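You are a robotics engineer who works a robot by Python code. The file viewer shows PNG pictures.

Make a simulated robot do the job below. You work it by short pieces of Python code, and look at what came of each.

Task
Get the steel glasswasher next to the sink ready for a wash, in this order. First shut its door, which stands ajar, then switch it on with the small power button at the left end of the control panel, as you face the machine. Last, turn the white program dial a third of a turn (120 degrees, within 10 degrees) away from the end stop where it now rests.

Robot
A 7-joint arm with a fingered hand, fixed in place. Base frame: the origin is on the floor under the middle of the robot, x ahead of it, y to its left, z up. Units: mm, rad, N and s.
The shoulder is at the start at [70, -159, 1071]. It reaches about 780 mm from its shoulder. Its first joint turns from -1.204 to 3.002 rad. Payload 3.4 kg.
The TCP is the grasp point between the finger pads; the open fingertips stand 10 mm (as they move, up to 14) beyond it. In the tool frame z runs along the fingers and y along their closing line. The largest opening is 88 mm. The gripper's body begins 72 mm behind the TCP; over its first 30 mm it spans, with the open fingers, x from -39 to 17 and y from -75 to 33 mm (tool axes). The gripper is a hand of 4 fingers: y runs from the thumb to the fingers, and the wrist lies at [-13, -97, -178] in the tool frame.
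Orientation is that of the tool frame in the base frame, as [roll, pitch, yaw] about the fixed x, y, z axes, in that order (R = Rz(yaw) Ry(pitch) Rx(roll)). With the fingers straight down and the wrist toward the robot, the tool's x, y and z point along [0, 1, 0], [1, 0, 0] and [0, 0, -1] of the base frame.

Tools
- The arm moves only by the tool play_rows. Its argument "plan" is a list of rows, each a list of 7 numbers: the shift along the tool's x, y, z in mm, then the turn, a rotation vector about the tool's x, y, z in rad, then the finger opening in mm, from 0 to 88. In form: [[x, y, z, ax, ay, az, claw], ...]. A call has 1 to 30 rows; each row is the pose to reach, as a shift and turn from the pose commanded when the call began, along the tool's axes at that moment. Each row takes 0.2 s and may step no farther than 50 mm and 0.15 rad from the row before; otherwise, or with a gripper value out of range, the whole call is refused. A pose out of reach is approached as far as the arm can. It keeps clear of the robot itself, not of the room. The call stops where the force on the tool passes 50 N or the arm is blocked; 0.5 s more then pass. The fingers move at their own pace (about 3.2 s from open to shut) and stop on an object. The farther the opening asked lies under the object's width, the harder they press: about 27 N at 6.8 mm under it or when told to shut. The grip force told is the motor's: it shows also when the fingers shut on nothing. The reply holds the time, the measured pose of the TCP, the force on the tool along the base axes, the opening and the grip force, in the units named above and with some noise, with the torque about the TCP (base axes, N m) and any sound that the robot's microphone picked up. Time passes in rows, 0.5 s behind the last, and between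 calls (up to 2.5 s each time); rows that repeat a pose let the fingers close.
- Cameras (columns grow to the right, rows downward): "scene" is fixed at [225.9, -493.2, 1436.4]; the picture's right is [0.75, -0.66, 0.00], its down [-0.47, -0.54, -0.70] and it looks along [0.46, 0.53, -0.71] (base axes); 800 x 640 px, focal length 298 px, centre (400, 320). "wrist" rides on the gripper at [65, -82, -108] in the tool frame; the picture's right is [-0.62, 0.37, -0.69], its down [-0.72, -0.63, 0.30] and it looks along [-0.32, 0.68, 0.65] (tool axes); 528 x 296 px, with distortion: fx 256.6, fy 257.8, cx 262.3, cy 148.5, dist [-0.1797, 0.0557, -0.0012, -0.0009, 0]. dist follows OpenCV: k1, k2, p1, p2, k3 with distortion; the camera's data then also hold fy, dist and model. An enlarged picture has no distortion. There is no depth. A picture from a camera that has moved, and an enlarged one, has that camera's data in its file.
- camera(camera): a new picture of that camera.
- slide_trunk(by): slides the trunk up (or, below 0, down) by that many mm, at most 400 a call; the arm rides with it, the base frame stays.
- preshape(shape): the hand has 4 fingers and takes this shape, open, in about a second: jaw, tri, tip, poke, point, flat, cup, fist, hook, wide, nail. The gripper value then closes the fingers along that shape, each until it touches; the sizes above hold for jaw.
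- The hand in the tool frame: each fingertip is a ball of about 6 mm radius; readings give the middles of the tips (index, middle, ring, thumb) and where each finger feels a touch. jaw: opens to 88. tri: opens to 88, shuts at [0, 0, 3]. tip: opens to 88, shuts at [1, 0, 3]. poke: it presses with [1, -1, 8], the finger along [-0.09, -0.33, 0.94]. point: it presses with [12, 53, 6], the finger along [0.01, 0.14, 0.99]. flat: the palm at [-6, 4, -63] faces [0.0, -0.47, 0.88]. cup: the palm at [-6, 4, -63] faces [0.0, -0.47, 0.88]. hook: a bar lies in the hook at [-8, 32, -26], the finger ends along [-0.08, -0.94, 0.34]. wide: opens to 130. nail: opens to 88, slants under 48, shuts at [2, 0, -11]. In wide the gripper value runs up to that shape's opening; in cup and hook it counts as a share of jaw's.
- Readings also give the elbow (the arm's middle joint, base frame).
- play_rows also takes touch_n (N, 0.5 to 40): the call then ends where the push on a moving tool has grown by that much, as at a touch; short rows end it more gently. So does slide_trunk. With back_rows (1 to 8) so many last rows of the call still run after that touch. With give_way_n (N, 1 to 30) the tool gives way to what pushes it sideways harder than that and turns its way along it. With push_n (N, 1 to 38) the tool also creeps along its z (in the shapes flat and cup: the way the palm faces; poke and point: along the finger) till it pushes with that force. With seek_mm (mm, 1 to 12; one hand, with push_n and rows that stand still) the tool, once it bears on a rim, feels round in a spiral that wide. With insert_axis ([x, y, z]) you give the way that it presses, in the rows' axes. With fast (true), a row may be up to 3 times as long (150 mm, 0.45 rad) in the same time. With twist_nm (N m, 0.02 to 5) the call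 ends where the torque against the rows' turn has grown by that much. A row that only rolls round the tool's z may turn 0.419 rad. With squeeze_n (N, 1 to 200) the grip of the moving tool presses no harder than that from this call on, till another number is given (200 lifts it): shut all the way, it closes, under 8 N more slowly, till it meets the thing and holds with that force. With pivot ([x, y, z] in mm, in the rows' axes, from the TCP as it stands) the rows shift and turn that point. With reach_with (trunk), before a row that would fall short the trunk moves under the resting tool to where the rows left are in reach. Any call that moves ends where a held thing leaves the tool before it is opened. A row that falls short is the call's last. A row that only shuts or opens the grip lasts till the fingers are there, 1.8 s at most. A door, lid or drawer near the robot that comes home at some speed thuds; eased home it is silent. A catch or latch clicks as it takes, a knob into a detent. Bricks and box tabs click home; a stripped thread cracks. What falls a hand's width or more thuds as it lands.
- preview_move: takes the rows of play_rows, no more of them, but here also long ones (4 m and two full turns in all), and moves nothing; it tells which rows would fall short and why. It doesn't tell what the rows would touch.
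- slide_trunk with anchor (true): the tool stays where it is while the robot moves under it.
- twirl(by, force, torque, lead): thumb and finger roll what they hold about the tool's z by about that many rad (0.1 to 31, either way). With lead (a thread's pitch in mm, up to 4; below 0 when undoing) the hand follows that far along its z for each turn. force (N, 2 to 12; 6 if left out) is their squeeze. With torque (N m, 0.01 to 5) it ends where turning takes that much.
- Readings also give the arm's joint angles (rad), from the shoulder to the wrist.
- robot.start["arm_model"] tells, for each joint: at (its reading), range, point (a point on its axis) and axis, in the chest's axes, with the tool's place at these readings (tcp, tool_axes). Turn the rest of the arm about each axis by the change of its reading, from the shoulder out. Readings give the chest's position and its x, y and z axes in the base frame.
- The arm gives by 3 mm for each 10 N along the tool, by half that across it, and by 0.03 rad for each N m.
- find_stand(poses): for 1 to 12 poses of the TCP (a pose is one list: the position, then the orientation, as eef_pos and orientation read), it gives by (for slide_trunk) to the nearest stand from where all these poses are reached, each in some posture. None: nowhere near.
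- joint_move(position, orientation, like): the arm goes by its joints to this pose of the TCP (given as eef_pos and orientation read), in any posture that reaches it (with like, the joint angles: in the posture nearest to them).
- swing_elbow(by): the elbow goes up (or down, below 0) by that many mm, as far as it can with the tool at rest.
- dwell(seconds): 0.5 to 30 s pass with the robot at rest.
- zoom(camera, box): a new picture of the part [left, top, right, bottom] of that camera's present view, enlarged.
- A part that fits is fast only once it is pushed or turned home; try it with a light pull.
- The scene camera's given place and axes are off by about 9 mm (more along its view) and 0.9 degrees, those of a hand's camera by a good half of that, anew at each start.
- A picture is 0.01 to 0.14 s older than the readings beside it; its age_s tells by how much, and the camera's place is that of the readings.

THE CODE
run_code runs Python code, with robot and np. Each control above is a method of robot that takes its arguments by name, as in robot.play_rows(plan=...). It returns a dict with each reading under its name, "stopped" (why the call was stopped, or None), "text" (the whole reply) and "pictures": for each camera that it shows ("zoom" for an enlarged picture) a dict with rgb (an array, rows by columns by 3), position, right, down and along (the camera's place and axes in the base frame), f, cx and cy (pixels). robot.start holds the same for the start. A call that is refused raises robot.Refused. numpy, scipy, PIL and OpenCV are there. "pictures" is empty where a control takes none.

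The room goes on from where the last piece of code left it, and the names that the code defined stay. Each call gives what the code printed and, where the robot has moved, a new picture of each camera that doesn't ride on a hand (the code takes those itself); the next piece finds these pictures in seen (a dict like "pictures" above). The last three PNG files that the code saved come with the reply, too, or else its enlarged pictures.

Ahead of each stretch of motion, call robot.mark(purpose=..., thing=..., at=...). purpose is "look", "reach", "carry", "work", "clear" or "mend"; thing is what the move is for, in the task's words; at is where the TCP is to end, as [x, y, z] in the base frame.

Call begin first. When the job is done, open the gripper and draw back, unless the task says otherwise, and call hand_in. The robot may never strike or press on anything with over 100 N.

Request:
begin()

```text
The code runs in /workdir/runs/start0.
clock: 0.0
eef_pos: [342.5, 194.0, 1172.4]
orientation: [3.136, 0.0, 1.572]
force: [-0.3, 0.2, 0.1]
ft_torque: [-0.01, -0.01, 0.01]
width: 87.4
grip_force: 0.1
shape: jaw
fingertips: [[4.5, 49.1, 2.5], [-8.9, 50.1, 2.9], [-23.2, 49.9, 0.1], [0.3, -49.8, 1.6]]
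joint angles: [2.585, -0.134, 1.524, 1.332, 1.953, 1.574, -1.691]
elbow: [216.8, -89.6, 1301.9]
trunk travel left (down, up): [-693.0, 147.0]
chest position: [-8.9, -10.0, 1071.5]
chest axes: [[1.0, 0.0003, 0.0095], [-0.0003, 1.0, 0.0095], [-0.0095, -0.0095, 0.9999]]
at 0 s; pictures: scene
```

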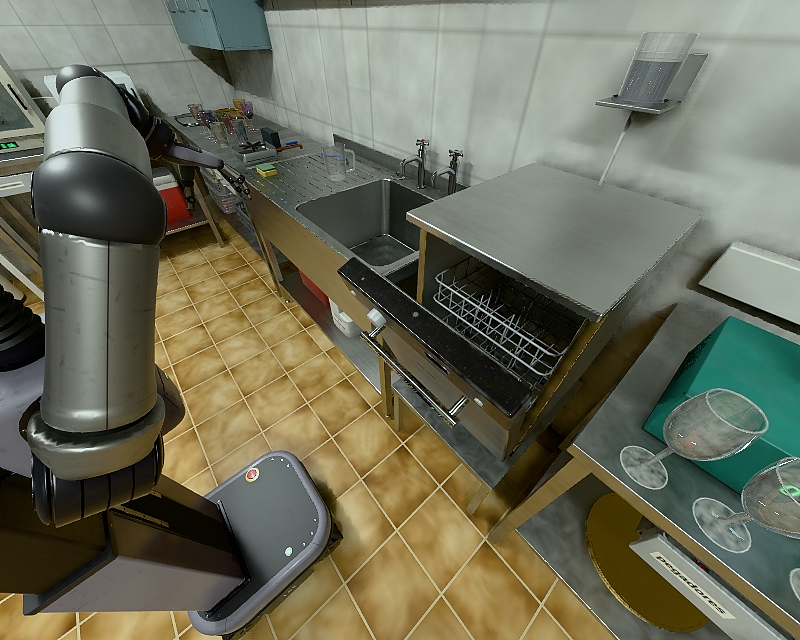

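```python
from PIL import Image
import json
print(robot.start.keys())
print(robot.start['arm_model'])
def save(p,name):
    Image.fromarray(np.asarray(p['rgb']).astype(np.uint8)).save(name)
s=robot.camera(camera='scene')['pictures']['scene']
print({k:v for k,v in s.items() if k!='rgb'})
z=robot.zoom(camera='scene',box=[320,220,560,470])['pictures']['zoom']
print({k:v for k,v in z.items() if k!='rgb'}, z['rgb'].shape)
save(z,'z1.png')
w=robot.camera(camera='wrist')['pictures']['wrist']
print({k:v for k,v in w.items() if k!='rgb'})
save(w,'w.png')
z2=robot.zoom(camera='scene',box=[330,260,430,360])['pictures']['zoom']
save(z2,'z2.png')
```

```text
dict_keys(['stopped', 'text', 'clock', 'eef_pos', 'orientation', 'force', 'ft_torque', 'width', 'grip_force', 'shape', 'fingertips', 'joint angles', 'elbow', 'trunk travel left (down, up)', 'chest position', 'chest axes', 'pictures', 'arm_model'])
{'at': [2.58483, -0.13422, 1.52385, 1.33116, 1.95372, 1.57359, -1.69122], 'range': [[-1.15192, 2.96706], [-0.40143, 2.56563], [-2.56563, 2.56563], [0.03491, 2.51327], [-2.86234, 2.86234], [-2.00713, 2.00713], [-3.00197, 3.00197]], 'point': [[80.1, -82.0, -1.1], [80.1, -148.6, -0.4], [124.7, -136.7, 69.6], [227.9, -80.7, 228.9], [251.7, 9.5, 258.2], [270.6, 207.1, 269.2], [303.0, 206.3, 224.7]], 'axis': [[0.0001, -1.0, 0.0095], [0.8439, -0.005, -0.5364], [0.5316, 0.1418, 0.835], [-0.8464, 0.0514, 0.5301], [0.0949, 0.994, 0.0551], [-0.8024, 0.1091, -0.5868], [0.589, -0.0142, -0.808]], 'slides': [False, False, False, False, False, False, False], 'tcp': [364.6, 216.5, 89.6], 'tool_axes': [[-0.0006, 0.9998, -0.018], [0.9999, 0.0004, -0.016], [-0.0159, -0.0181, -0.9997]]}
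{'position': array([ 225.9, -493.2, 1436.4]), 'right': array([ 0.7538, -0.6571,  0.    ]), 'down': array([-0.4669, -0.5356, -0.7037]), 'along': array([ 0.4624,  0.5304, -0.7105]), 'f': 298.2, 'cx': 400.0, 'cy': 320.0, 'age_s': 0.081}
{'position': array([ 225.9, -493.2, 1436.4]), 'right': array([ 0.7538, -0.6571,  0.    ]), 'down': array([-0.4669, -0.5356, -0.7037]), 'along': array([ 0.4624,  0.5304, -0.7105]), 'f': 763.5, 'cx': 297.6, 'cy': 256.0, 'age_s': 0.081} (640, 800, 3)
{'position': array([ 259.7,  259.4, 1282.7]), 'right': array([ 0.3658, -0.6212,  0.6931]), 'down': array([-0.6285, -0.7141, -0.3083]), 'along': array([ 0.6864, -0.3229, -0.6516]), 'f': 256.6, 'cx': 262.3, 'cy': 148.5, 'fy': 257.8, 'dist': array([-0.1797,  0.0557, -0.0012, -0.0009,  0.    ]), 'model': 'radial', 'age_s': 0.035}
at 0 s; pictures: z1.png, w.png, z2.png
```

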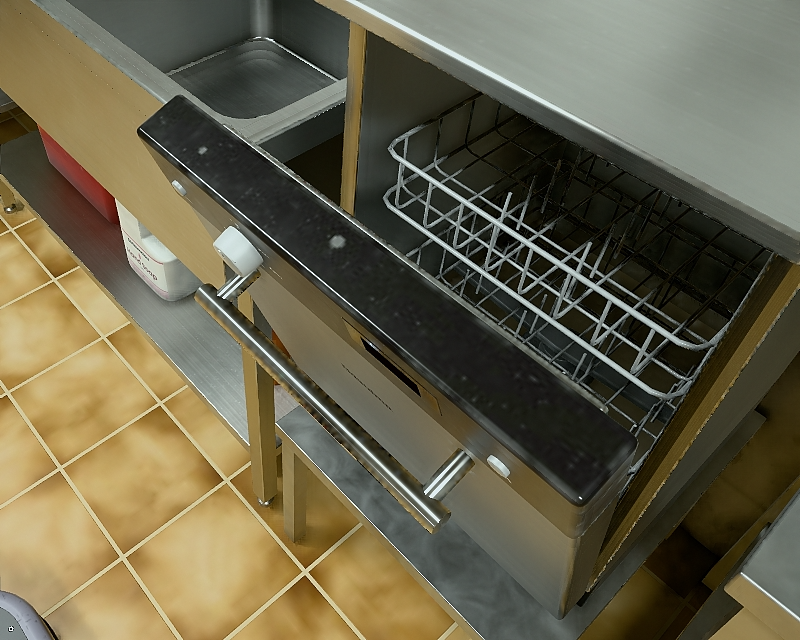

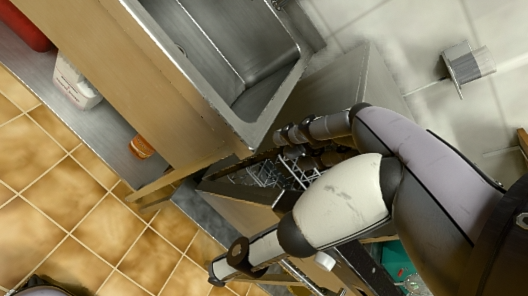

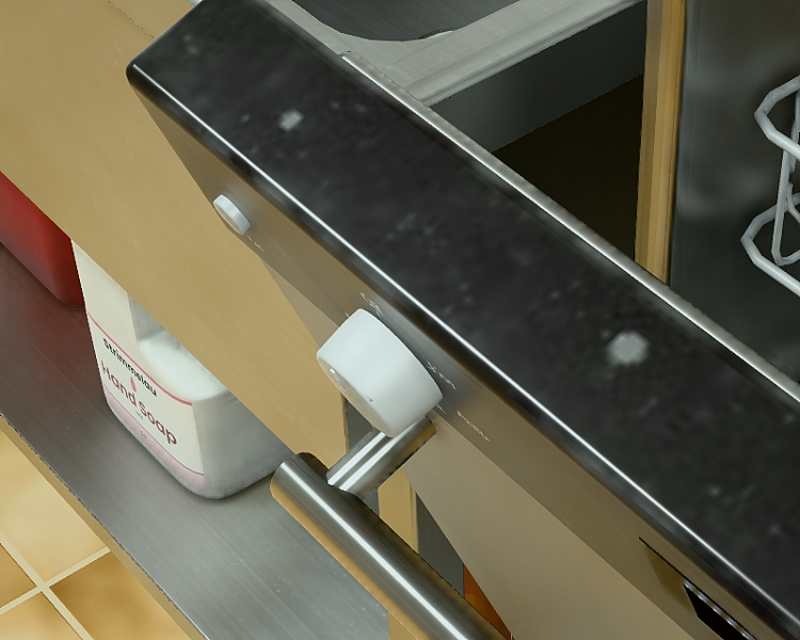

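```python
wz=robot.zoom(camera='wrist',box=[170,130,430,296])['pictures']['zoom']
print({k:v for k,v in wz.items() if k!='rgb'}, wz['rgb'].shape)
save(wz,'wz.png')
wz2=robot.zoom(camera='wrist',box=[230,10,450,170])['pictures']['zoom']
print({k:v for k,v in wz2.items() if k!='rgb'}, wz2['rgb'].shape)
save(wz2,'wz2.png')
z3=robot.zoom(camera='scene',box=[320,140,740,476])['pictures']['zoom']
print({k:v for k,v in z3.items() if k!='rgb'}, z3['rgb'].shape)
save(z3,'z3.png')
```

```text
{'position': array([ 259.7,  259.4, 1282.7]), 'right': array([ 0.3658, -0.6212,  0.6931]), 'down': array([-0.6285, -0.7141, -0.3083]), 'along': array([ 0.6864, -0.3229, -0.6516]), 'f': 403.9, 'cx': 191.6, 'cy': 31.0, 'age_s': 0.035} (296, 528, 3)
{'position': array([ 259.7,  259.4, 1282.7]), 'right': array([ 0.3658, -0.6212,  0.6931]), 'down': array([-0.6285, -0.7141, -0.3083]), 'along': array([ 0.6864, -0.3229, -0.6516]), 'f': 417.7, 'cx': 115.8, 'cy': 257.1, 'age_s': 0.035} (296, 528, 3)
{'position': array([ 225.9, -493.2, 1436.4]), 'right': array([ 0.7538, -0.6571,  0.    ]), 'down': array([-0.4669, -0.5356, -0.7037]), 'along': array([ 0.4624,  0.5304, -0.7105]), 'f': 568.1, 'cx': 152.4, 'cy': 342.9, 'age_s': 0.081} (640, 800, 3)
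at 0 s; pictures: wz.png, wz2.png, z3.png
```

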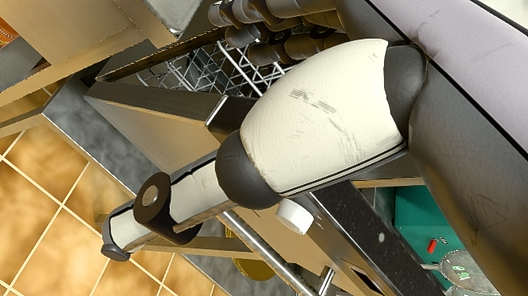

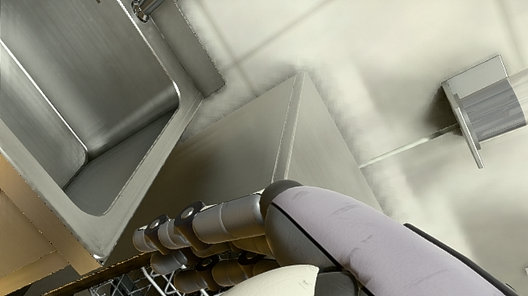

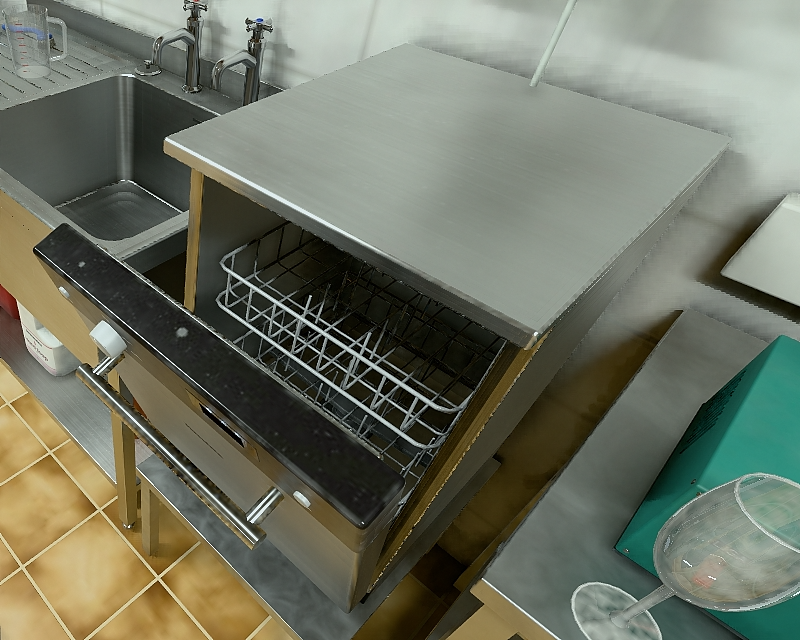

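```python
import cv2
from scipy.spatial.transform import Rotation as Rot
def ray(p,u,v):
    if 'dist' in p:
        K=np.array([[p['f'],0,p['cx']],[0,p['fy'],p['cy']],[0,0,1]])
        x,y=cv2.undistortPoints(np.array([[[u,v]]],float),K,np.array(p['dist']))[0,0]
    else:
        x=(u-p['cx'])/p['f'];y=(v-p['cy'])/p['f']
    d=np.array(p['right'])*x+np.array(p['down'])*y+np.array(p['along'])
    return np.array(p['position'],float),d/np.linalg.norm(d)
def tri(*obs):
    A=np.zeros((3,3));b=np.zeros(3);rs=[ray(*o) for o in obs]
    for o,d in rs:
        M=np.eye(3)-np.outer(d,d);A+=M;b+=M@o
    X=np.linalg.solve(A,b)
    return X.round(1),[round(float(np.linalg.norm(np.cross(X-o,d))),1) for o,d in rs]
def plane(p,u,v,P0,n):
    o,d=ray(p,u,v);n=np.array(n,float)
    return o+d*((np.array(P0)-o)@n)/(d@n)
def proj(p,X):
    d=np.array(X)-p['position']
    x=d@p['right']/(d@p['along']);y=d@p['down']/(d@p['along'])
    if 'dist' in p:
        k1,k2,p1,p2,k3=p['dist'];r2=x*x+y*y;k=1+k1*r2+k2*r2*r2
        x,y=x*k+2*p1*x*y+p2*(r2+2*x*x),y*k+p1*(r2+2*y*y)+2*p2*x*y
    return np.array([p['cx']+p['f']*x,p['cy']+p.get('fy',p['f'])*y])
print('spot',tri((z,337,241),(wz,381,237)))
print('dial',tri((z2,356,388),(wz,289,220)))
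print('backleft',tri((z3,407,43),(wz2,303,70)))
print('door corner back',tri((z,180,95),(wz,226,96)))
print('door corner front',tri((z,138,131),(wz,208,124)))
print('handle post R',tri((z,466,455),(wz,329,268)))
wz3=robot.zoom(camera='wrist',box=[190,150,310,230])['pictures']['zoom']
def save2(p,name,k=2):
    im=Image.fromarray(np.asarray(p['rgb']).astype(np.uint8)); im.resize((im.width*k,im.height*k),Image.LANCZOS).save(name)
save2(wz3,'wz3.png')
wz4=robot.zoom(camera='wrist',box=[270,226,394,296])['pictures']['zoom']
save2(wz4,'wz4.png')
```

```text
spot (array([ 514.2, -209.2, 1048.9]), [3.5, 3.5])
dial (array([ 480.3, -118.4,  986. ]), [4.9, 4.9])
backleft (array([1248.5,   13.5, 1105.3]), [0.1, 0.1])
door corner back (array([ 538. ,   48.4, 1016. ]), [16.1, 16.1])
door corner front (array([ 493.9,   50.1, 1003.1]), [8.0, 8.0])
handle post R (array([ 535.2, -345. ,  901.9]), [5.4, 5.4])
at 0 s; pictures: wz3.png, wz4.png
```

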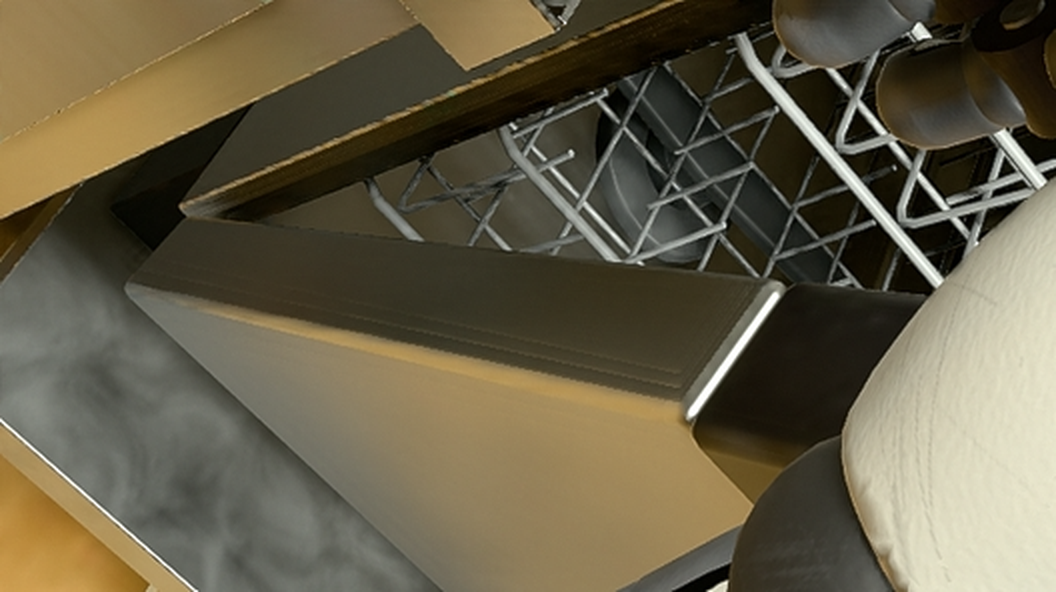

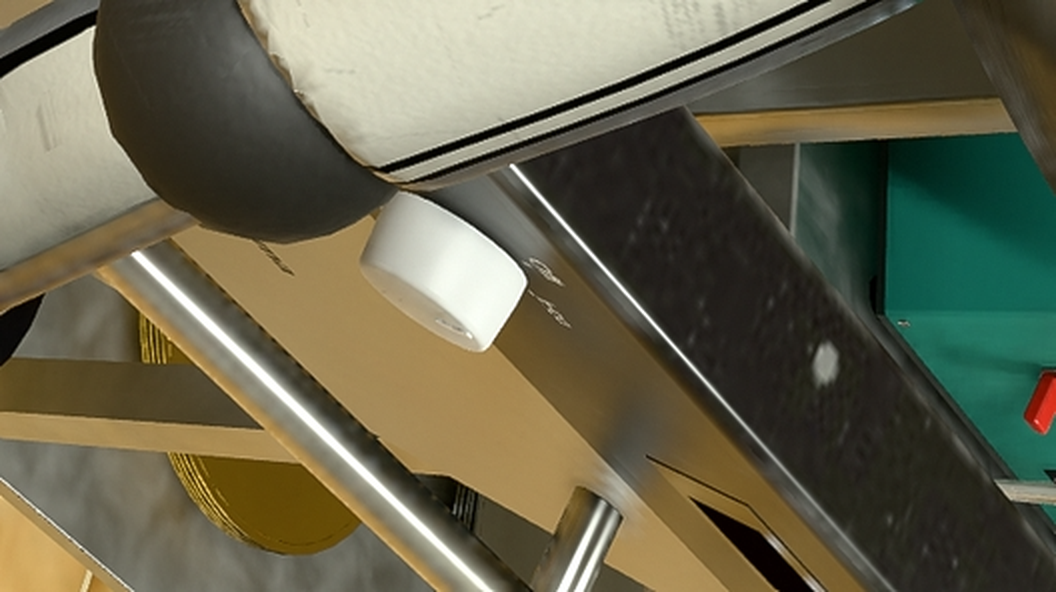

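```python
for zt in (1090,1105):
  print(zt)
  for n,(u,v) in dict(FL=(165,138),FR=(535,335),BL=(407,43),BR=(731,137)).items():
    print(n,plane(z3,u,v,[0,0,zt],[0,0,1]).round(1))
print('spot',tri((z2,628,348),(wz4,825/2,363/2)))
print('dial face',tri((z2,355,394),(wz4,425/2,312/2)))
print('postR',tri((z,466,455),(wz4,598/2,500/2)))
print('display TL',tri((z2,640,538),(wz4,647/2,456/2)))
print('display inner TL',tri((z2,683,578),(wz4,692/2,497/2)))
for n,(u,v) in dict(FL=(138,131),FR=(580,503),BL=(180,95),BR=(636,437)).items():
  for zt in (1040,1060):
    print(n,plane(z,u,v,[0,0,zt],[0,0,1]).round(1))
zz=robot.zoom(camera='scene',box=[440,340,600,480])['pictures']['zoom'];save(zz,'zz.png')
```

```text
1090
FL [ 717.    44.6 1090. ]
FR [ 708.7 -446.1 1090. ]
BL [1295.4   36.8 1090. ]
BR [1290.2 -451.2 1090. ]
1105
FL [ 695.8   21.3 1105. ]
FR [ 687.8 -448.1 1105. ]
BL [1249.1   13.8 1105. ]
BR [1244.1 -453.  1105. ]
spot (array([ 514., -210., 1049.]), [3.6, 3.6])
dial face (array([ 476.4, -122. ,  987.2]), [3.7, 3.7])
postR (array([ 534.5, -345.3,  903.1]), [5.3, 5.3])
display TL (array([ 499.6, -231.8,  989.7]), [0.6, 0.6])
display inner TL (array([ 498.1, -252.6,  992.2]), [1.5, 1.5])
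FL [ 479.8    9.8 1040. ]
FL [ 467.   -15.5 1060. ]
FR [ 475.3 -445.  1040. ]
FR [ 462.7 -447.4 1060. ]
BL [ 539.5   31.9 1040. ]
BL [ 523.7    5.4 1060. ]
BR [ 535.8 -442.5 1040. ]
BR [ 520.1 -445.1 1060. ]
at 0 s; pictures: zz.png
```

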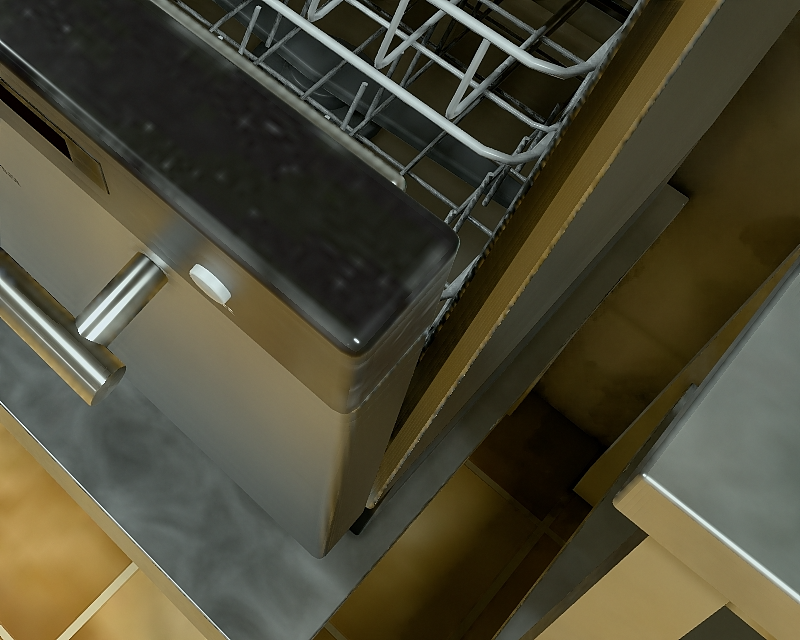

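```python
for y in (12,22):
  print(y)
  for n,(u,v) in dict(botfront=(128,290),botback=(190,220),jfront=(688,420),jback=(785,285),body0=(185,205),body1=(690,5)).items():
    print(n,plane(wz3,u/2,v/2,[0,y,0],[0,1,0]).round(1))
  for n,(u,v) in dict(FL=(138,131),BL=(180,95),bodyL0=(352,22),bodyL1=(341,205)).items():
    print(n,plane(z,u,v,[0,y,0],[0,1,0]).round(1))
  for n,(u,v) in dict(FL=(165,138),FLlow=(164,151)).items():
    print(n,plane(z3,u,v,[0,y,0],[0,1,0]).round(1))
# handle line by two planes
def pl(p,a,b):
    o,d1=ray(p,*a);_,d2=ray(p,*b);n=np.cross(d1,d2);n/=np.linalg.norm(n);return n,n@o
def line(p1,p2,ys):
    return [np.linalg.solve(np.array([p1[0],p2[0],[0,1,0]]),[p1[1],p2[1],y]).round(1) for y in ys]
print('bar',line(pl(z,(205,293),(440,522)),pl(wz4,(135/2,265/2),(480/2,590/2)),[-50,-200,-350]))
print('top front edge',line(pl(z,(139,130),(581,502)),pl(wz4,(512/2,166/2),(890/2,585/2)),[-50,-200,-350]))
for n,(u,v) in dict(barL=(205,293),barR=(440,522),postL=(252,277),postR=(466,455)).items():
  print(n,[plane(z,u,v,[0,0,zz_],[0,0,1]).round() for zz_ in (880,900,920)])
for n,(u,v) in dict(btnL=(179,187),btnR=(498,467)).items():
  print(n,[plane(z,u,v,[0,0,zz_],[0,0,1]).round() for zz_ in (980,1000)])
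print(robot.start['text'])
```

```text
12
botfront [699.1  12.  481.2]
botback [742.7  12.  494.9]
jfront [526.5  12.  945.8]
jback [569.9  12.  962. ]
body0 [760.6  12.  472.8]
body1 [747.   12.  842.1]
FL [ 480.9   12.  1038.3]
BL [ 527.7   12.  1055. ]
bodyL0 [ 740.    12.  1050.5]
bodyL1 [738.4  12.  802.5]
FL [ 687.3   12.  1111. ]
FLlow [ 685.9   12.  1094.2]
22
botfront [681.3  22.  513.6]
botback [723.2  22.  526.8]
jfront [515.8  22.  959.4]
jback [557.3  22.  974.9]
body0 [740.3  22.  505.6]
body1 [727.3  22.  859.9]
FL [ 485.9   22.  1030.4]
BL [ 533.6   22.  1047.4]
bodyL0 [ 750.2   22.  1042.8]
bodyL1 [748.5  22.  790. ]
FL [ 696.4   22.  1104.5]
FLlow [ 695.    22.  1087.4]
bar [array([456.2, -50. , 945.8]), array([ 444. , -200. ,  968.1]), array([ 431.9, -350. ,  990.5])]
top front edge [array([ 461.9,  -50. , 1069.6]), array([ 456.6, -200. , 1075.5]), array([ 451.2, -350. , 1081.3])]
barL [array([486., -57., 880.]), array([477., -72., 900.]), array([467., -88., 920.])]
barR [array([ 482., -364.,  880.]), array([ 473., -369.,  900.]), array([ 464., -374.,  920.])]
postL [array([534., -70., 880.]), array([523., -85., 900.]), array([ 512., -101.,  920.])]
postR [array([ 541., -340.,  880.]), array([ 530., -346.,  900.]), array([ 519., -351.,  920.])]
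btnL [array([499., -13., 980.]), array([ 487.,  -34., 1000.])]
btnR [array([ 494., -387.,  980.]), array([ 482., -392., 1000.])]
clock: 0.0
eef_pos: [342.5, 194.0, 1172.4]
orientation: [3.136, 0.0, 1.572]
force: [-0.3, 0.2, 0.1]
ft_torque: [-0.01, -0.01, 0.01]
width: 87.4
grip_force: 0.1
shape: jaw
fingertips: [[4.5, 49.1, 2.5], [-8.9, 50.1, 2.9], [-23.2, 49.9, 0.1], [0.3, -49.8, 1.6]]
joint angles: [2.585, -0.134, 1.524, 1.332, 1.953, 1.574, -1.691]
elbow: [216.8, -89.6, 1301.9]
trunk travel left (down, up): [-693.0, 147.0]
chest position: [-8.9, -10.0, 1071.5]
chest axes: [[1.0, 0.0003, 0.0095], [-0.0003, 1.0, 0.0095], [-0.0095, -0.0095, 0.9999]]
at 0 s; pictures: none, as the robot has not moved
```

```python
from scipy.spatial.transform import Slerp
am=robot.start['arm_model']
Q0=np.array(am['at']);PT=np.array(am['point']);AX=np.array(am['axis']);RG=np.array(am['range'])
last=robot.start
def fk(q,st=None):
    st=st or last
    R=np.eye(3);t=np.zeros(3);pts=[];axs=[]
    for i in range(7):
        pts.append(R@PT[i]+t);axs.append(R@AX[i])
        Ri=Rot.from_rotvec(AX[i]/np.linalg.norm(AX[i])*(q[i]-Q0[i])).as_matrix()
        t=R@(PT[i]-Ri@PT[i])+t;R=R@Ri
    C=np.array(st['chest axes']).T;c=np.array(st['chest position'])
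    return C@(R@np.array(am['tcp'])+t)+c, C@R@np.array(am['tool_axes']).T, np.array(pts)@C.T+c, np.array(axs)@C.T
print(fk(Q0)[:3])
def pose(r): return np.array(r['eef_pos'],float),Rot.from_euler('xyz',r['orientation']).as_matrix()
def ikstep(q,P,R):
    q=q.copy()
    for _ in range(30):
        p,r,pts,axs=fk(q)
        e=np.r_[(P-p)/300,Rot.from_matrix(R@r.T).as_rotvec()]
        if np.linalg.norm(e)<1e-4:break
        J=np.vstack([np.cross(axs,p-pts).T/300,axs.T])
        q+=J.T@np.linalg.solve(J@J.T+1e-4*np.eye(6),e)
        q=np.clip(q,RG[:,0],RG[:,1])
    return q,np.linalg.norm(e)
Rup=np.array([[0,1,0],[0,0,1],[1,0,0]],float).T
def Rphi(phi): return Rot.from_rotvec([np.radians(phi),0,0]).as_matrix()@Rup
fd=np.array([-0.09,-0.33,0.94]);fd/=np.linalg.norm(fd)
def Rpoke(phi,k=1.0):
    a=np.cross(fd,[0,0,1]);a=a/np.linalg.norm(a)*np.arccos(fd[2])*k
    return Rphi(phi)@Rot.from_rotvec(a).as_matrix()
def interp(P0,R0,P1,R1,n):
    sl=Slerp([0,1],Rot.from_matrix([R0,R1]))
    return [(P0+(P1-P0)*t,sl(t).as_matrix()) for t in np.arange(1,n+1)/n]
def rows(path,P0,R0,w):
    ws=w if hasattr(w,'__len__') else [w]*len(path)
    return [[*map(float,R0.T@(P-P0)),*map(float,Rot.from_matrix(R0.T@R).as_rotvec()),float(ww)] for (P,R),ww in zip(path,ws)]
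P0,R0=pose(last)
np.set_printoptions(suppress=True,precision=3,linewidth=160)
for phi in (-90,-60,-30,0,45,90):
    R1=Rpoke(phi,0.5)
    wps=[(np.array([440,-190,1000.]),R1),(np.array([685,-190,1045.]),R1),(np.array([685,-20,1045.]),R1)]
    q=Q0.copy();Pa,Ra=P0,R0;full=[]
    print('phi',phi,'turn',np.degrees(Rot.from_matrix(R0.T@R1).magnitude()).round())
    for (Pb,Rb),n in zip(wps,(18,6,4)):
        pa=interp(Pa,Ra,Pb,Rb,n);full+=pa
        for P,R in pa:q,e=ikstep(q,P,R)
        print('  ',q,round(e,3),fk(q)[2][3].round(),fk(q)[2][5].round());Pa,Ra=Pb,Rb
    print(robot.preview_move(plan=rows(full,P0,R0,88))['text'])
```

```text
(array([ 354.78385,  205.75818, 1166.61149]), array([[-7.28940000e-04,  1.00005188e+00, -6.39742000e-03],
       [ 9.99970820e-01,  8.51970000e-04, -8.60762000e-03],
       [-8.50580000e-03, -6.49555000e-03, -9.99923030e-01]]), array([[  71.23505,  -91.96552, 1070.38206],
       [  71.24838, -158.57217, 1070.44929],
       [ 115.17981, -147.32379, 1140.97904],
       [ 216.84966,  -92.80618, 1301.77551],
       [ 240.34425,   -2.87739, 1332.15558],
       [ 259.08047,  194.62378, 1345.21123],
       [ 291.90346,  194.25625, 1301.01588]]))
phi -90 turn 124.0
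   [ 2.006  1.922  1.01   2.375 -0.323 -0.322 -3.002] 0.0 [  11. -430. 1026.] [ 282. -315. 1020.]
   [ 1.648 -0.371 -1.446  1.382  2.862 -1.801 -3.002] 0.29 [ 342.  -84. 1088.] [ 522. -314. 1066.]
   [ 1.92  -0.401 -0.999  1.768  2.862 -1.641 -3.002] 1.035 [ 327.  -71. 1147.] [ 447. -309. 1022.]
would fall short: row 9, 10, 11, 12, 13, 14, 15, 16, 17, 18, 19, 20, 21, 22, 23 (row 9: joint 4 at its end (1 is at the shoulder); short by 8.0 mm and 0.035 rad; another posture of the arm reaches the last pose; with reach_with the robot looks for a place from which the rows are in reach)
fingertips at the last pose, as now bent (base frame): [[680.0, 31.0, 1039.0], [681.0, 32.0, 1053.0], [679.0, 31.0, 1067.0], [695.0, -67.0, 1044.0]]
phi -60 turn 111.0
   [ 2.614  2.342  0.427  2.312 -0.401 -0.457 -2.84 ] 0.0 [  -0. -367.  896.] [ 282. -309.  955.]
   [ 1.839 -0.24  -0.919  1.355  2.862 -1.807 -3.002] 0.245 [ 343. -114. 1127.] [ 524. -308. 1001.]
   [ 2.028 -0.401 -0.606  1.529  2.862 -1.591 -3.002] 0.478 [ 318.  -64. 1166.] [ 516. -201.  997.]
would fall short: row 9, 10, 11, 12, 13, 14, 15, 16, 17, 18, 19, 20, 21, 22, 23, 24 (row 9: joint 4 at its end (1 is at the shoulder); short by 24.0 mm and 0.105 rad; another posture of the arm reaches the last pose; with reach_with the robot looks for a place from which the rows are in reach)
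fingertips at the last pose, as now bent (base frame): [[680.0, 27.0, 1064.0], [681.0, 21.0, 1077.0], [679.0, 13.0, 1089.0], [695.0, -61.0, 1019.0]]
phi -30 turn 102.0
   [ 2.29   0.775 -0.175  2.276 -1.374  1.958 -0.99 ] 0.0 [ 238. -358. 1179.] [ 282. -270.  902.]
   [ 1.976  0.522  0.289  1.333 -0.977  1.496 -0.455] 0.0 [ 309. -291. 1142.] [ 527. -270.  947.]
   [ 1.923  0.244  0.5    1.393 -0.751  1.456 -0.769] 0.0 [ 338. -213. 1142.] [ 527. -100.  947.]
would fall short: row 8, 9, 10, 11, 12, 13, 14, 15, 16, 17, 18, 19, 20, 21, 22, 23, 24, 25 (row 8: joint 4 at its end (1 is at the shoulder); short by 6.0 mm and 0.017 rad; another posture of the arm reaches the last pose; with reach_with the robot looks for a place from which the rows are in reach)
fingertips at the last pose, as now bent (base frame): [[680.0, 11.0, 1084.0], [681.0, -1.0, 1092.0], [679.0, -13.0, 1098.0], [695.0, -42.0, 1001.0]]
phi 0 turn 99.0
   [ 1.925  1.021  0.314  2.276 -1.329  2.007 -0.836] 0.0 [ 225. -392. 1098.] [ 282. -210.  875.]
   [ 1.768  0.61   0.692  1.35  -0.848  1.556 -0.364] 0.0 [ 311. -304. 1096.] [ 527. -210.  920.]
   [ 1.678  0.255  0.846  1.273 -0.688  1.609 -0.639] 0.0 [ 348. -208. 1081.] [527. -40. 920.]
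would fall short: row 8, 9, 10, 11, 12, 13, 14, 15, 16, 17, 18, 19, 20, 21, 22, 23, 24 (row 8: joint 4 at its end (1 is at the shoulder); short by 6.0 mm and 0.017 rad; another posture of the arm reaches the last pose; with reach_with the robot looks for a place from which the rows are in reach)
fingertips at the last pose, as now bent (base frame): [[680.0, -13.0, 1093.0], [681.0, -27.0, 1094.0], [679.0, -41.0, 1093.0], [695.0, -18.0, 995.0]]
phi 45 turn 107.0
   [ 2.126 -0.401  0.005  2.341  1.177  2.007  1.376] 0.111 [ 305.  -49. 1182.] [ 283. -119.  898.]
   [ 1.995 -0.3   -0.215  1.396  0.845  1.505  0.756] 0.0 [ 328.  -82. 1156.] [ 527. -116.  942.]
   [ 1.906 -0.401  0.16   1.091  0.807  1.666  0.311] 0.002 [ 322.  -45. 1128.] [527.  54. 942.]
would fall short: row 9, 10, 11, 12, 13, 14, 15, 16, 17, 18, 19, 20, 21, 22 (row 9: joint 4 at its end (1 is at the shoulder); short by 19.0 mm and 0.087 rad; another posture of the arm reaches the last pose; with reach_with the robot looks for a place from which the rows are in reach)
fingertips at the last pose, as now bent (base frame): [[680.0, -49.0, 1082.0], [681.0, -60.0, 1073.0], [679.0, -69.0, 1062.0], [695.0, 17.0, 1009.0]]
phi 90 turn 127.0
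   [2.33  0.174 0.473 2.451 0.995 2.005 1.382] 0.0 [ 290. -194. 1243.] [282. -65. 980.]
   [2.152 0.095 0.415 1.444 0.86  1.438 0.778] 0.0 [ 319. -174. 1202.] [ 527.  -65. 1025.]
   [ 1.966 -0.276  0.584  1.011  1.034  1.591  0.559] 0.0 [ 325.  -67. 1150.] [ 527.  105. 1025.]
would fall short: row 10, 11, 12, 13, 14, 15, 16, 17, 18, 19 (row 10: joint 4 at its end (1 is at the shoulder); short by 18.0 mm and 0.087 rad; another posture of the arm reaches the last pose; with reach_with the robot looks for a place from which the rows are in reach)
fingertips at the last pose, as now bent (base frame): [[680.0, -67.0, 1049.0], [681.0, -68.0, 1035.0], [679.0, -67.0, 1021.0], [695.0, 31.0, 1044.0]]
at 0 s; pictures: scene
```

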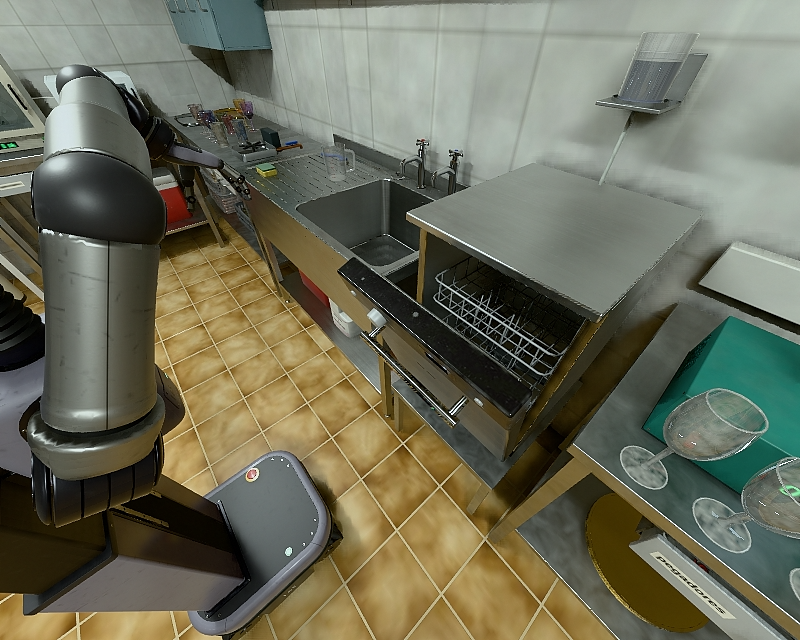

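```python
print('sink corner',[plane(wz2,105,262,[0,0,h],[0,0,1]).round() for h in (850,880,910)])
print('sink front',[plane(z,100,32,[0,0,h],[0,0,1]).round() for h in (850,880,910)])
for phi,k in ((-45,0.5),(0,0),(45,0),(75,0),(90,0),(110,0),(110,.5),(130,0.3)):
    R1=Rpoke(phi,k)
    wps=[(np.array([490,-15,905.]),R1),(np.array([685,-15,945.]),R1),(np.array([685,-20,1045.]),R1)]
    q=Q0.copy();Pa,Ra=P0,R0;full=[]
    print('phi',phi,k,'turn',np.degrees(Rot.from_matrix(R0.T@R1).magnitude()).round())
    for (Pb,Rb),n in zip(wps,(18,6,4)):
        pa=interp(Pa,Ra,Pb,Rb,n);full+=pa
        for P,R in pa:q,e=ikstep(q,P,R)
        print('  ',q,round(e,3),fk(q)[2][3].round(),fk(q)[2][5].round());Pa,Ra=Pb,Rb
    print(robot.preview_move(plan=rows(full,P0,R0,88))['text'].split('\n')[0])
zh=robot.zoom(camera='scene',box=[160,130,270,218])['pictures']['zoom']
im=np.ascontiguousarray(zh['rgb']).astype(np.uint8).copy()
for t in last['fingertips']:
    u=proj(zh,P0+R0@np.array(t));cv2.circle(im,tuple(int(a) for a in u),4,(255,0,0),1)
Image.fromarray(im).save('zh.png')
```

```text
sink corner [array([690.,  57., 850.]), array([660.,  71., 880.]), array([630.,  85., 910.])]
sink front [array([696., 505., 850.]), array([672., 453., 880.]), array([648., 402., 910.])]
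phi -45 0.5 turn 106.0
   [ 1.827  0.155  0.229  2.005 -0.89   2.007 -1.29 ] 0.001 [ 347. -195. 1114.] [ 332. -118.  831.]
   [ 1.761  0.119  0.305  1.24  -0.782  1.483 -0.819] 0.0 [ 350. -183. 1096.] [ 527. -118.  871.]
   [ 2.053  0.174  0.312  1.442 -0.761  1.38  -0.797] 0.0 [ 329. -198. 1175.] [ 527. -123.  971.]
every row is in reach
phi 0 0 turn 90.0
   [ 1.797 -0.401  0.063  1.929  0.74   2.007  0.242] 0.532 [ 328.  -48. 1100.] [317. -61. 807.]
   [ 1.73  -0.348 -0.041  1.185  0.328  1.68  -0.093] 0.0 [ 336.  -64. 1084.] [507. -28. 848.]
   [ 2.063 -0.352  0.017  1.427  0.346  1.595 -0.065] 0.0 [ 316.  -61. 1169.] [507. -33. 948.]
would fall short: row 14, 15, 16, 17, 18, 19, 20, 21 (row 14: the arm would meet the robot's body; short by 6.0 mm and 0.035 rad; another posture of the arm reaches the last pose; with reach_with the robot looks for a place from which the rows are in reach)
phi 45 0 turn 98.0
   [ 1.868 -0.401  0.317  1.819  1.021  2.007  0.802] 0.254 [ 322.  -41. 1119.] [330.  25. 833.]
   [ 1.723 -0.37   0.166  1.065  0.704  1.62   0.348] 0.0 [ 332.  -53. 1082.] [507.  45. 868.]
   [ 2.054 -0.338  0.249  1.302  0.746  1.554  0.313] 0.0 [ 316.  -59. 1167.] [507.  40. 968.]
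would fall short: row 15, 16, 17, 18, 19, 20 (row 15: the arm would meet the robot's body; short by 21.0 mm and 0.105 rad; another posture of the arm reaches the last pose; with reach_with the robot looks for a place from which the rows are in reach)
phi 75 0 turn 112.0
   [ 1.945 -0.401  0.515  1.84   1.099  1.998  1.123] 0.0 [ 315.  -36. 1139.] [312.  75. 868.]
   [ 1.802 -0.351  0.323  1.075  0.918  1.507  0.641] 0.0 [ 330.  -54. 1103.] [507.  75. 908.]
   [ 2.097 -0.294  0.41   1.258  0.972  1.459  0.553] 0.0 [ 313.  -67. 1181.] [ 507.   70. 1008.]
would fall short: row 18 (row 18: the arm would meet the robot's body; short by 17.0 mm and 0.087 rad; another posture of the arm reaches the last pose; with reach_with the robot looks for a place from which the rows are in reach)
phi 90 0 turn 120.0
   [ 2.036 -0.401  0.562  1.878  1.19   1.835  1.319] 0.0 [ 307.  -35. 1162.] [312.  82. 892.]
   [ 1.865 -0.339  0.373  1.108  1.036  1.413  0.798] 0.0 [ 328.  -56. 1120.] [507.  82. 932.]
   [ 2.138 -0.275  0.461  1.254  1.098  1.375  0.681] 0.0 [ 309.  -70. 1192.] [ 507.   77. 1032.]
every row is in reach
phi 110 0 turn 132.0
   [ 2.122 -0.32   0.641  1.949  1.204  1.663  1.545] 0.0 [ 305.  -54. 1187.] [312.  80. 926.]
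   [ 1.94  -0.266  0.483  1.175  1.113  1.292  0.991] 0.0 [ 329.  -72. 1143.] [507.  80. 966.]
   [ 2.177 -0.192  0.57   1.269  1.196  1.279  0.834] 0.0 [ 308.  -90. 1205.] [ 507.   75. 1066.]
every row is in reach
phi 110 0.5 turn 138.0
   [ 2.124 -0.401  0.634  1.803  1.425  1.655  1.498] 0.0 [ 297.  -34. 1183.] [332. 110. 929.]
   [ 1.844 -0.367  0.436  0.918  1.31   1.387  0.863] 0.0 [ 326.  -47. 1115.] [527. 110. 969.]
   [ 2.094 -0.305  0.525  1.03   1.376  1.393  0.73 ] 0.0 [ 311.  -61. 1180.] [ 527.  105. 1069.]
every row is in reach
phi 130 0.3 turn 148.0
   [ 2.206 -0.239  0.712  1.965  1.302  1.47   1.722] 0.0 [ 299.  -74. 1212.] [323.  84. 965.]
   [ 1.975 -0.213  0.582  1.14   1.29   1.204  1.094] 0.0 [ 329.  -84. 1155.] [ 518.   84. 1005.]
   [ 2.175 -0.144  0.671  1.18   1.387  1.238  0.91 ] 0.0 [ 310. -101. 1208.] [ 518.   79. 1105.]
every row is in reach
at 0 s; pictures: scene, zh.png
```

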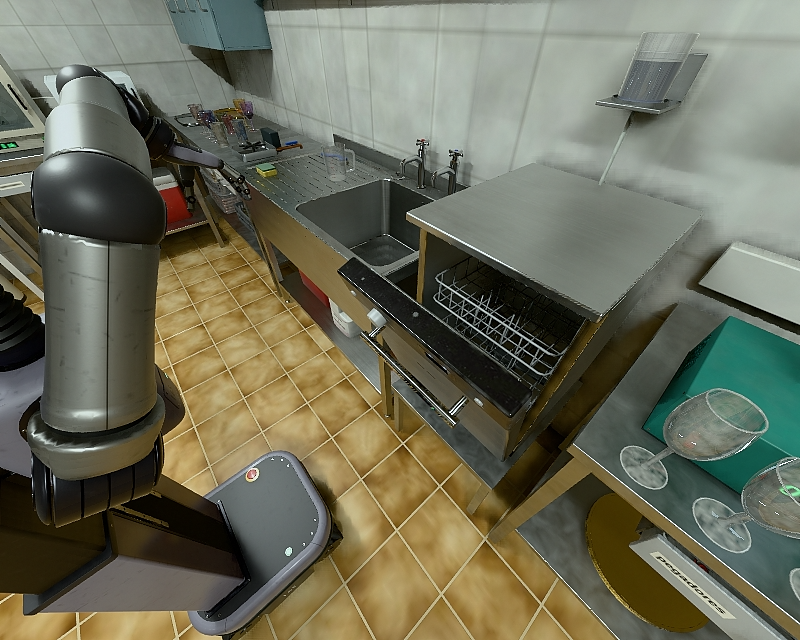

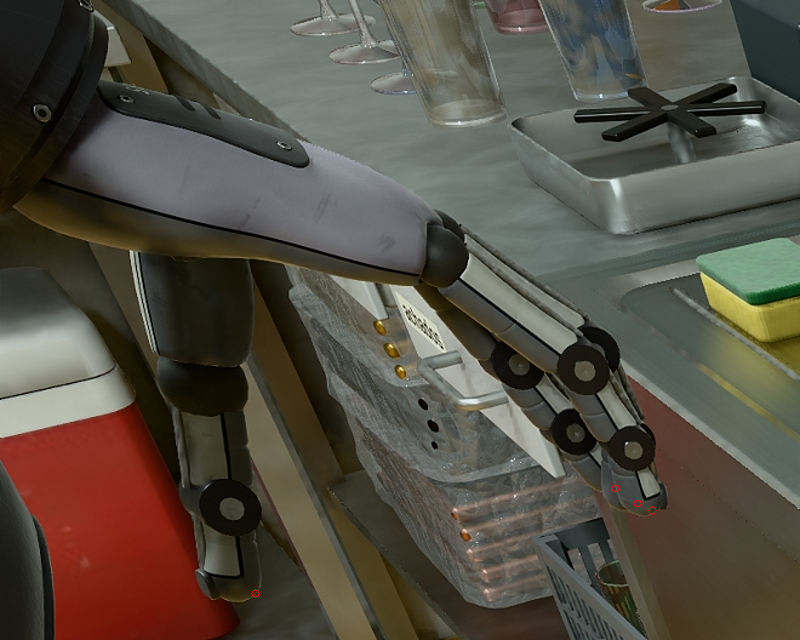

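```python
R1=Rpoke(105,0.3)
P1=np.array([465,-6,905.])
def ease(P0,R0,P1,R1,n):
    sl=Slerp([0,1],Rot.from_matrix([R0,R1]))
    v=np.minimum(np.minimum(np.arange(1,n+1),np.arange(n,0,-1)),3).astype(float);ts=np.clip(np.cumsum(v)/v.sum(),0,1)
    return [(P0+(P1-P0)*t,sl(t).as_matrix()) for t in ts]
pa=ease(P0,R0,P1,R1,19)
pv=robot.preview_move(plan=rows(pa,P0,R0,88))['text'];print(pv)
if pv.startswith('every'):
    robot.mark(purpose='reach',thing='glasswasher door',at=P1.tolist())
    last=robot.preshape(shape='poke');print(last['text'])
    last=robot.play_rows(plan=rows(pa,P0,R0,88));print(last['text'])
    Pc,Rc=P1,R1
    w1=robot.camera(camera='wrist')['pictures']['wrist'];save2(w1,'w1.png')
```

```text
every row is in reach
fingertips at the last pose, as now bent (base frame): [[463.0, -53.0, 897.0], [464.0, -50.0, 883.0], [461.0, -46.0, 869.0], [472.0, 44.0, 917.0]]
clock: 1.6
eef_pos: [342.2, 194.1, 1172.0]
orientation: [3.135, 0.0, 1.573]
force: [-1.0, 0.2, 0.5]
ft_torque: [-0.01, 0.0, -0.02]
width: 0.2
grip_force: 0.0
shape: poke
fingertips: [[1.3, 7.7, 4.2], [-6.9, -2.9, -37.3], [-20.8, -6.5, -40.6], [11.2, 3.7, -31.8]]
joint angles: [2.585, -0.133, 1.524, 1.337, 1.953, 1.571, -1.688]
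elbow: [217.2, -95.3, 1300.9]
trunk travel left (down, up): [-693.0, 147.0]
chest position: [-9.0, -9.8, 1071.5]
chest axes: [[1.0, -0.0001, 0.0095], [0.0, 1.0, 0.0095], [-0.0095, -0.0095, 0.9999]]
clock: 6.3
eef_pos: [464.9, -5.1, 904.7]
orientation: [-1.582, -1.307, -1.669]
force: [0.4, 0.2, -0.1]
ft_torque: [0.0, 0.0, 0.04]
width: 0.2
grip_force: 0.1
shape: poke
fingertips: [[2.2, 0.8, 1.7], [-8.1, -2.9, -38.6], [-21.8, -5.7, -45.4], [5.3, -2.5, -34.3]]
joint angles: [2.002, -0.351, 0.717, 1.819, 1.283, 1.854, 1.438]
elbow: [309.1, -43.8, 1158.4]
joints allow a turn about the tool's z of: [2.618, 0.0]
trunk travel left (down, up): [-693.0, 147.0]
chest position: [-8.6, -9.9, 1071.4]
chest axes: [[1.0, -0.0001, 0.0092], [0.0, 1.0, 0.0096], [-0.0092, -0.0096, 0.9999]]
at 6 s; pictures: scene, w1.png
```

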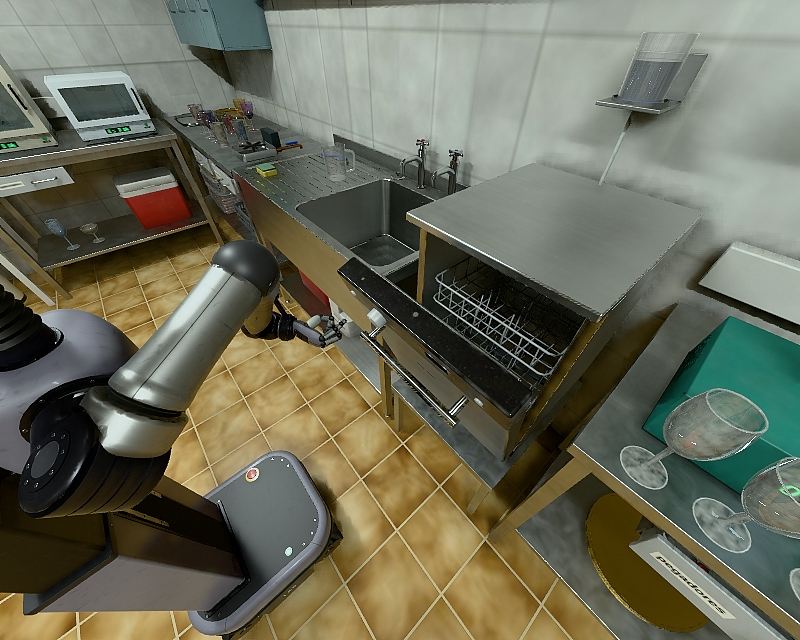

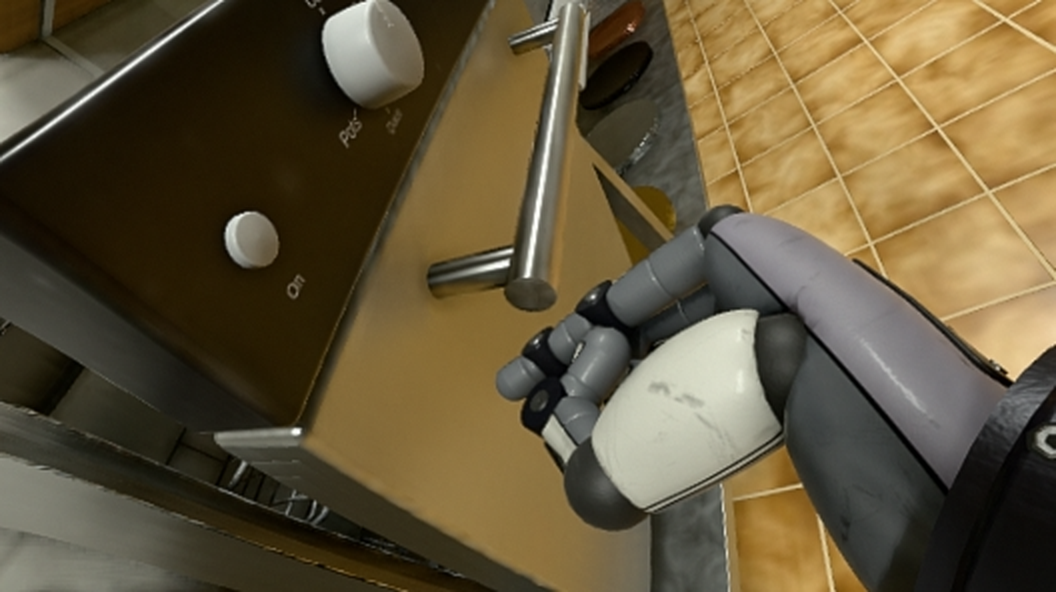

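```python
print('btn',tri((z2,228,216),(w1,256/2,240/2)))
print('dial',tri((z2,355,394),(w1,396/2,44/2)),tri((wz4,425/2,312/2),(w1,396/2,44/2)))
print('bar end',tri((z2,288,470),(w1,530/2,294/2)))
print('postL',tri((z2,420,427),(w1,435/2,282/2)))
print('postR',tri((z,466,455),(w1,515/2,44/2)))
print('jfront',tri((wz3,688/2,420/2),(w1,303/2,432/2)))
print('jback',tri((wz3,785/2,285/2),(w1,216/2,434/2)))
a=robot.zoom(camera='wrist',box=[100,0,260,90])['pictures']['zoom'];save2(a,'a.png')
b=robot.zoom(camera='scene',box=[290,270,410,366])['pictures']['zoom'];save(b,'b.png')
```

```text
btn (array([492.7, -21.1, 984.7]), [1.6, 1.6])
dial (array([ 473.5, -121.6,  983.7]), [0.6, 0.6]) (array([ 481.8, -131.3,  982.9]), [2.8, 2.8])
bar end (array([480.1, -60.6, 890.6]), [0.7, 0.7])
postL (array([528.2, -84.1, 904.1]), [2.4, 2.4])
postR (array([ 527.1, -347.1,  905.1]), [0.1, 0.1])
jfront (array([534.2,   5.3, 935.9]), [0.4, 0.4])
jback (array([577.1,   6.1, 954.6]), [0.1, 0.1])
at 6 s; pictures: a.png, b.png
```

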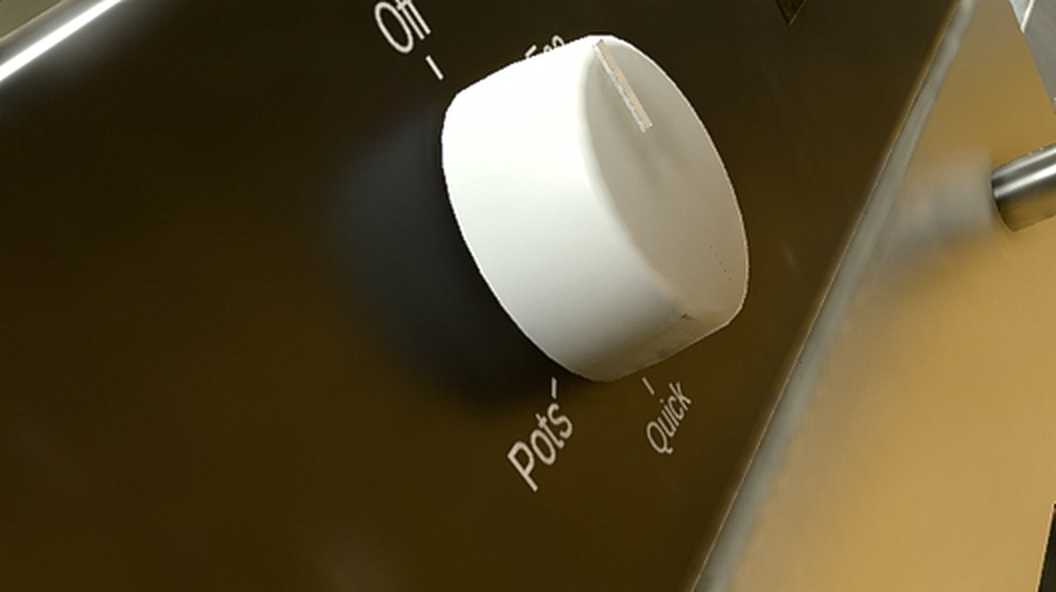

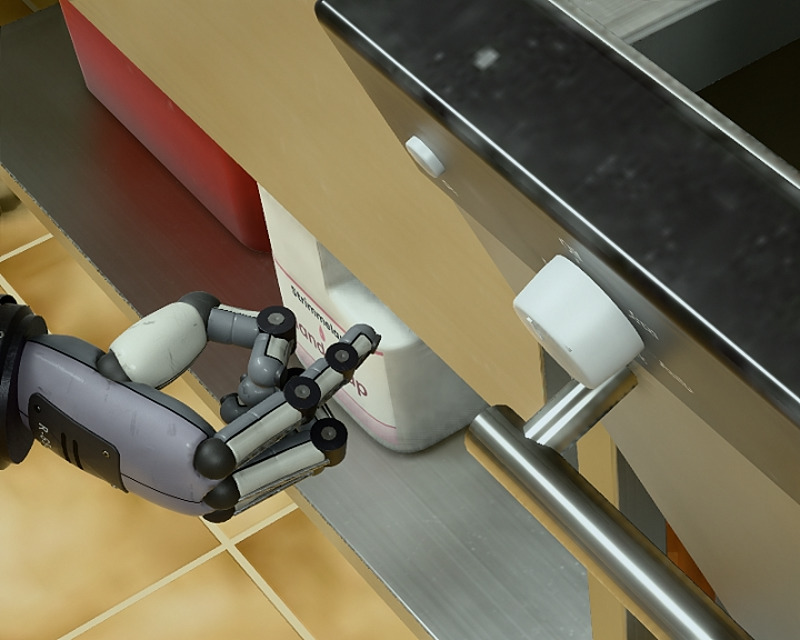

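```python
H=np.array([735.,0,510.]);rr=445.
def arc(x):  # TCP x -> TCP on the arc
    xt=x+8
    return np.array([x,-14,H[2]+np.sqrt(rr**2-(xt-H[0])**2)])
def show(r):
    print({k:r.get(k) for k in ('stopped','clock','eef_pos','force','ft_torque','width','grip_force','fingertips','joint angles')})
    for l in r['text'].split('\n'):
        if l.split(':')[0] not in ('clock','eef_pos','force','ft_torque','width','grip_force','fingertips','joint angles','chest position','chest axes','shape','trunk travel left (down, up)'):print('  ',l)
pts=[np.array([480,-10,904.]),np.array([498,-13,904.]),np.array([511,-14,904.])]+[arc(x) for x in (519,526,534,544,556,570,584,598,612,625,636,645,651)]
robot.mark(purpose='work',thing='glasswasher door',at=arc(684).round().tolist())
last=robot.play_rows(plan=rows([(p,Rc) for p in pts],Pc,Rc,88));show(last)
if not last['stopped']:Pc=pts[-1]
w2=robot.camera(camera='wrist')['pictures']['wrist'];save2(w2,'w2.png')
b=robot.zoom(camera='scene',box=[340,180,620,404])['pictures']['zoom'];save(b,'b.png')
```

```text
{'stopped': None, 'clock': 10.2, 'eef_pos': [648.4, -13.3, 949.8], 'force': [-2.7, -1.4, -1.6], 'ft_torque': [0.01, -0.01, -0.02], 'width': 0.2, 'grip_force': 0.1, 'fingertips': [[3.1, -7.1, -1.2], [-8.1, -2.9, -38.6], [-21.8, -5.7, -45.4], [5.3, -2.5, -34.3]], 'joint angles': [1.862, -0.272, 0.607, 1.134, 1.068, 1.531, 0.89]}
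   orientation: [-1.578, -1.307, -1.671]
   touch: [[5.7, -7.7, 5.9], -, -, -]
   elbow: [329.8, -69.2, 1123.8]
   joints allow a turn about the tool's z of: [3.316, -0.524]
at 10 s; pictures: scene, w2.png, b.png
```

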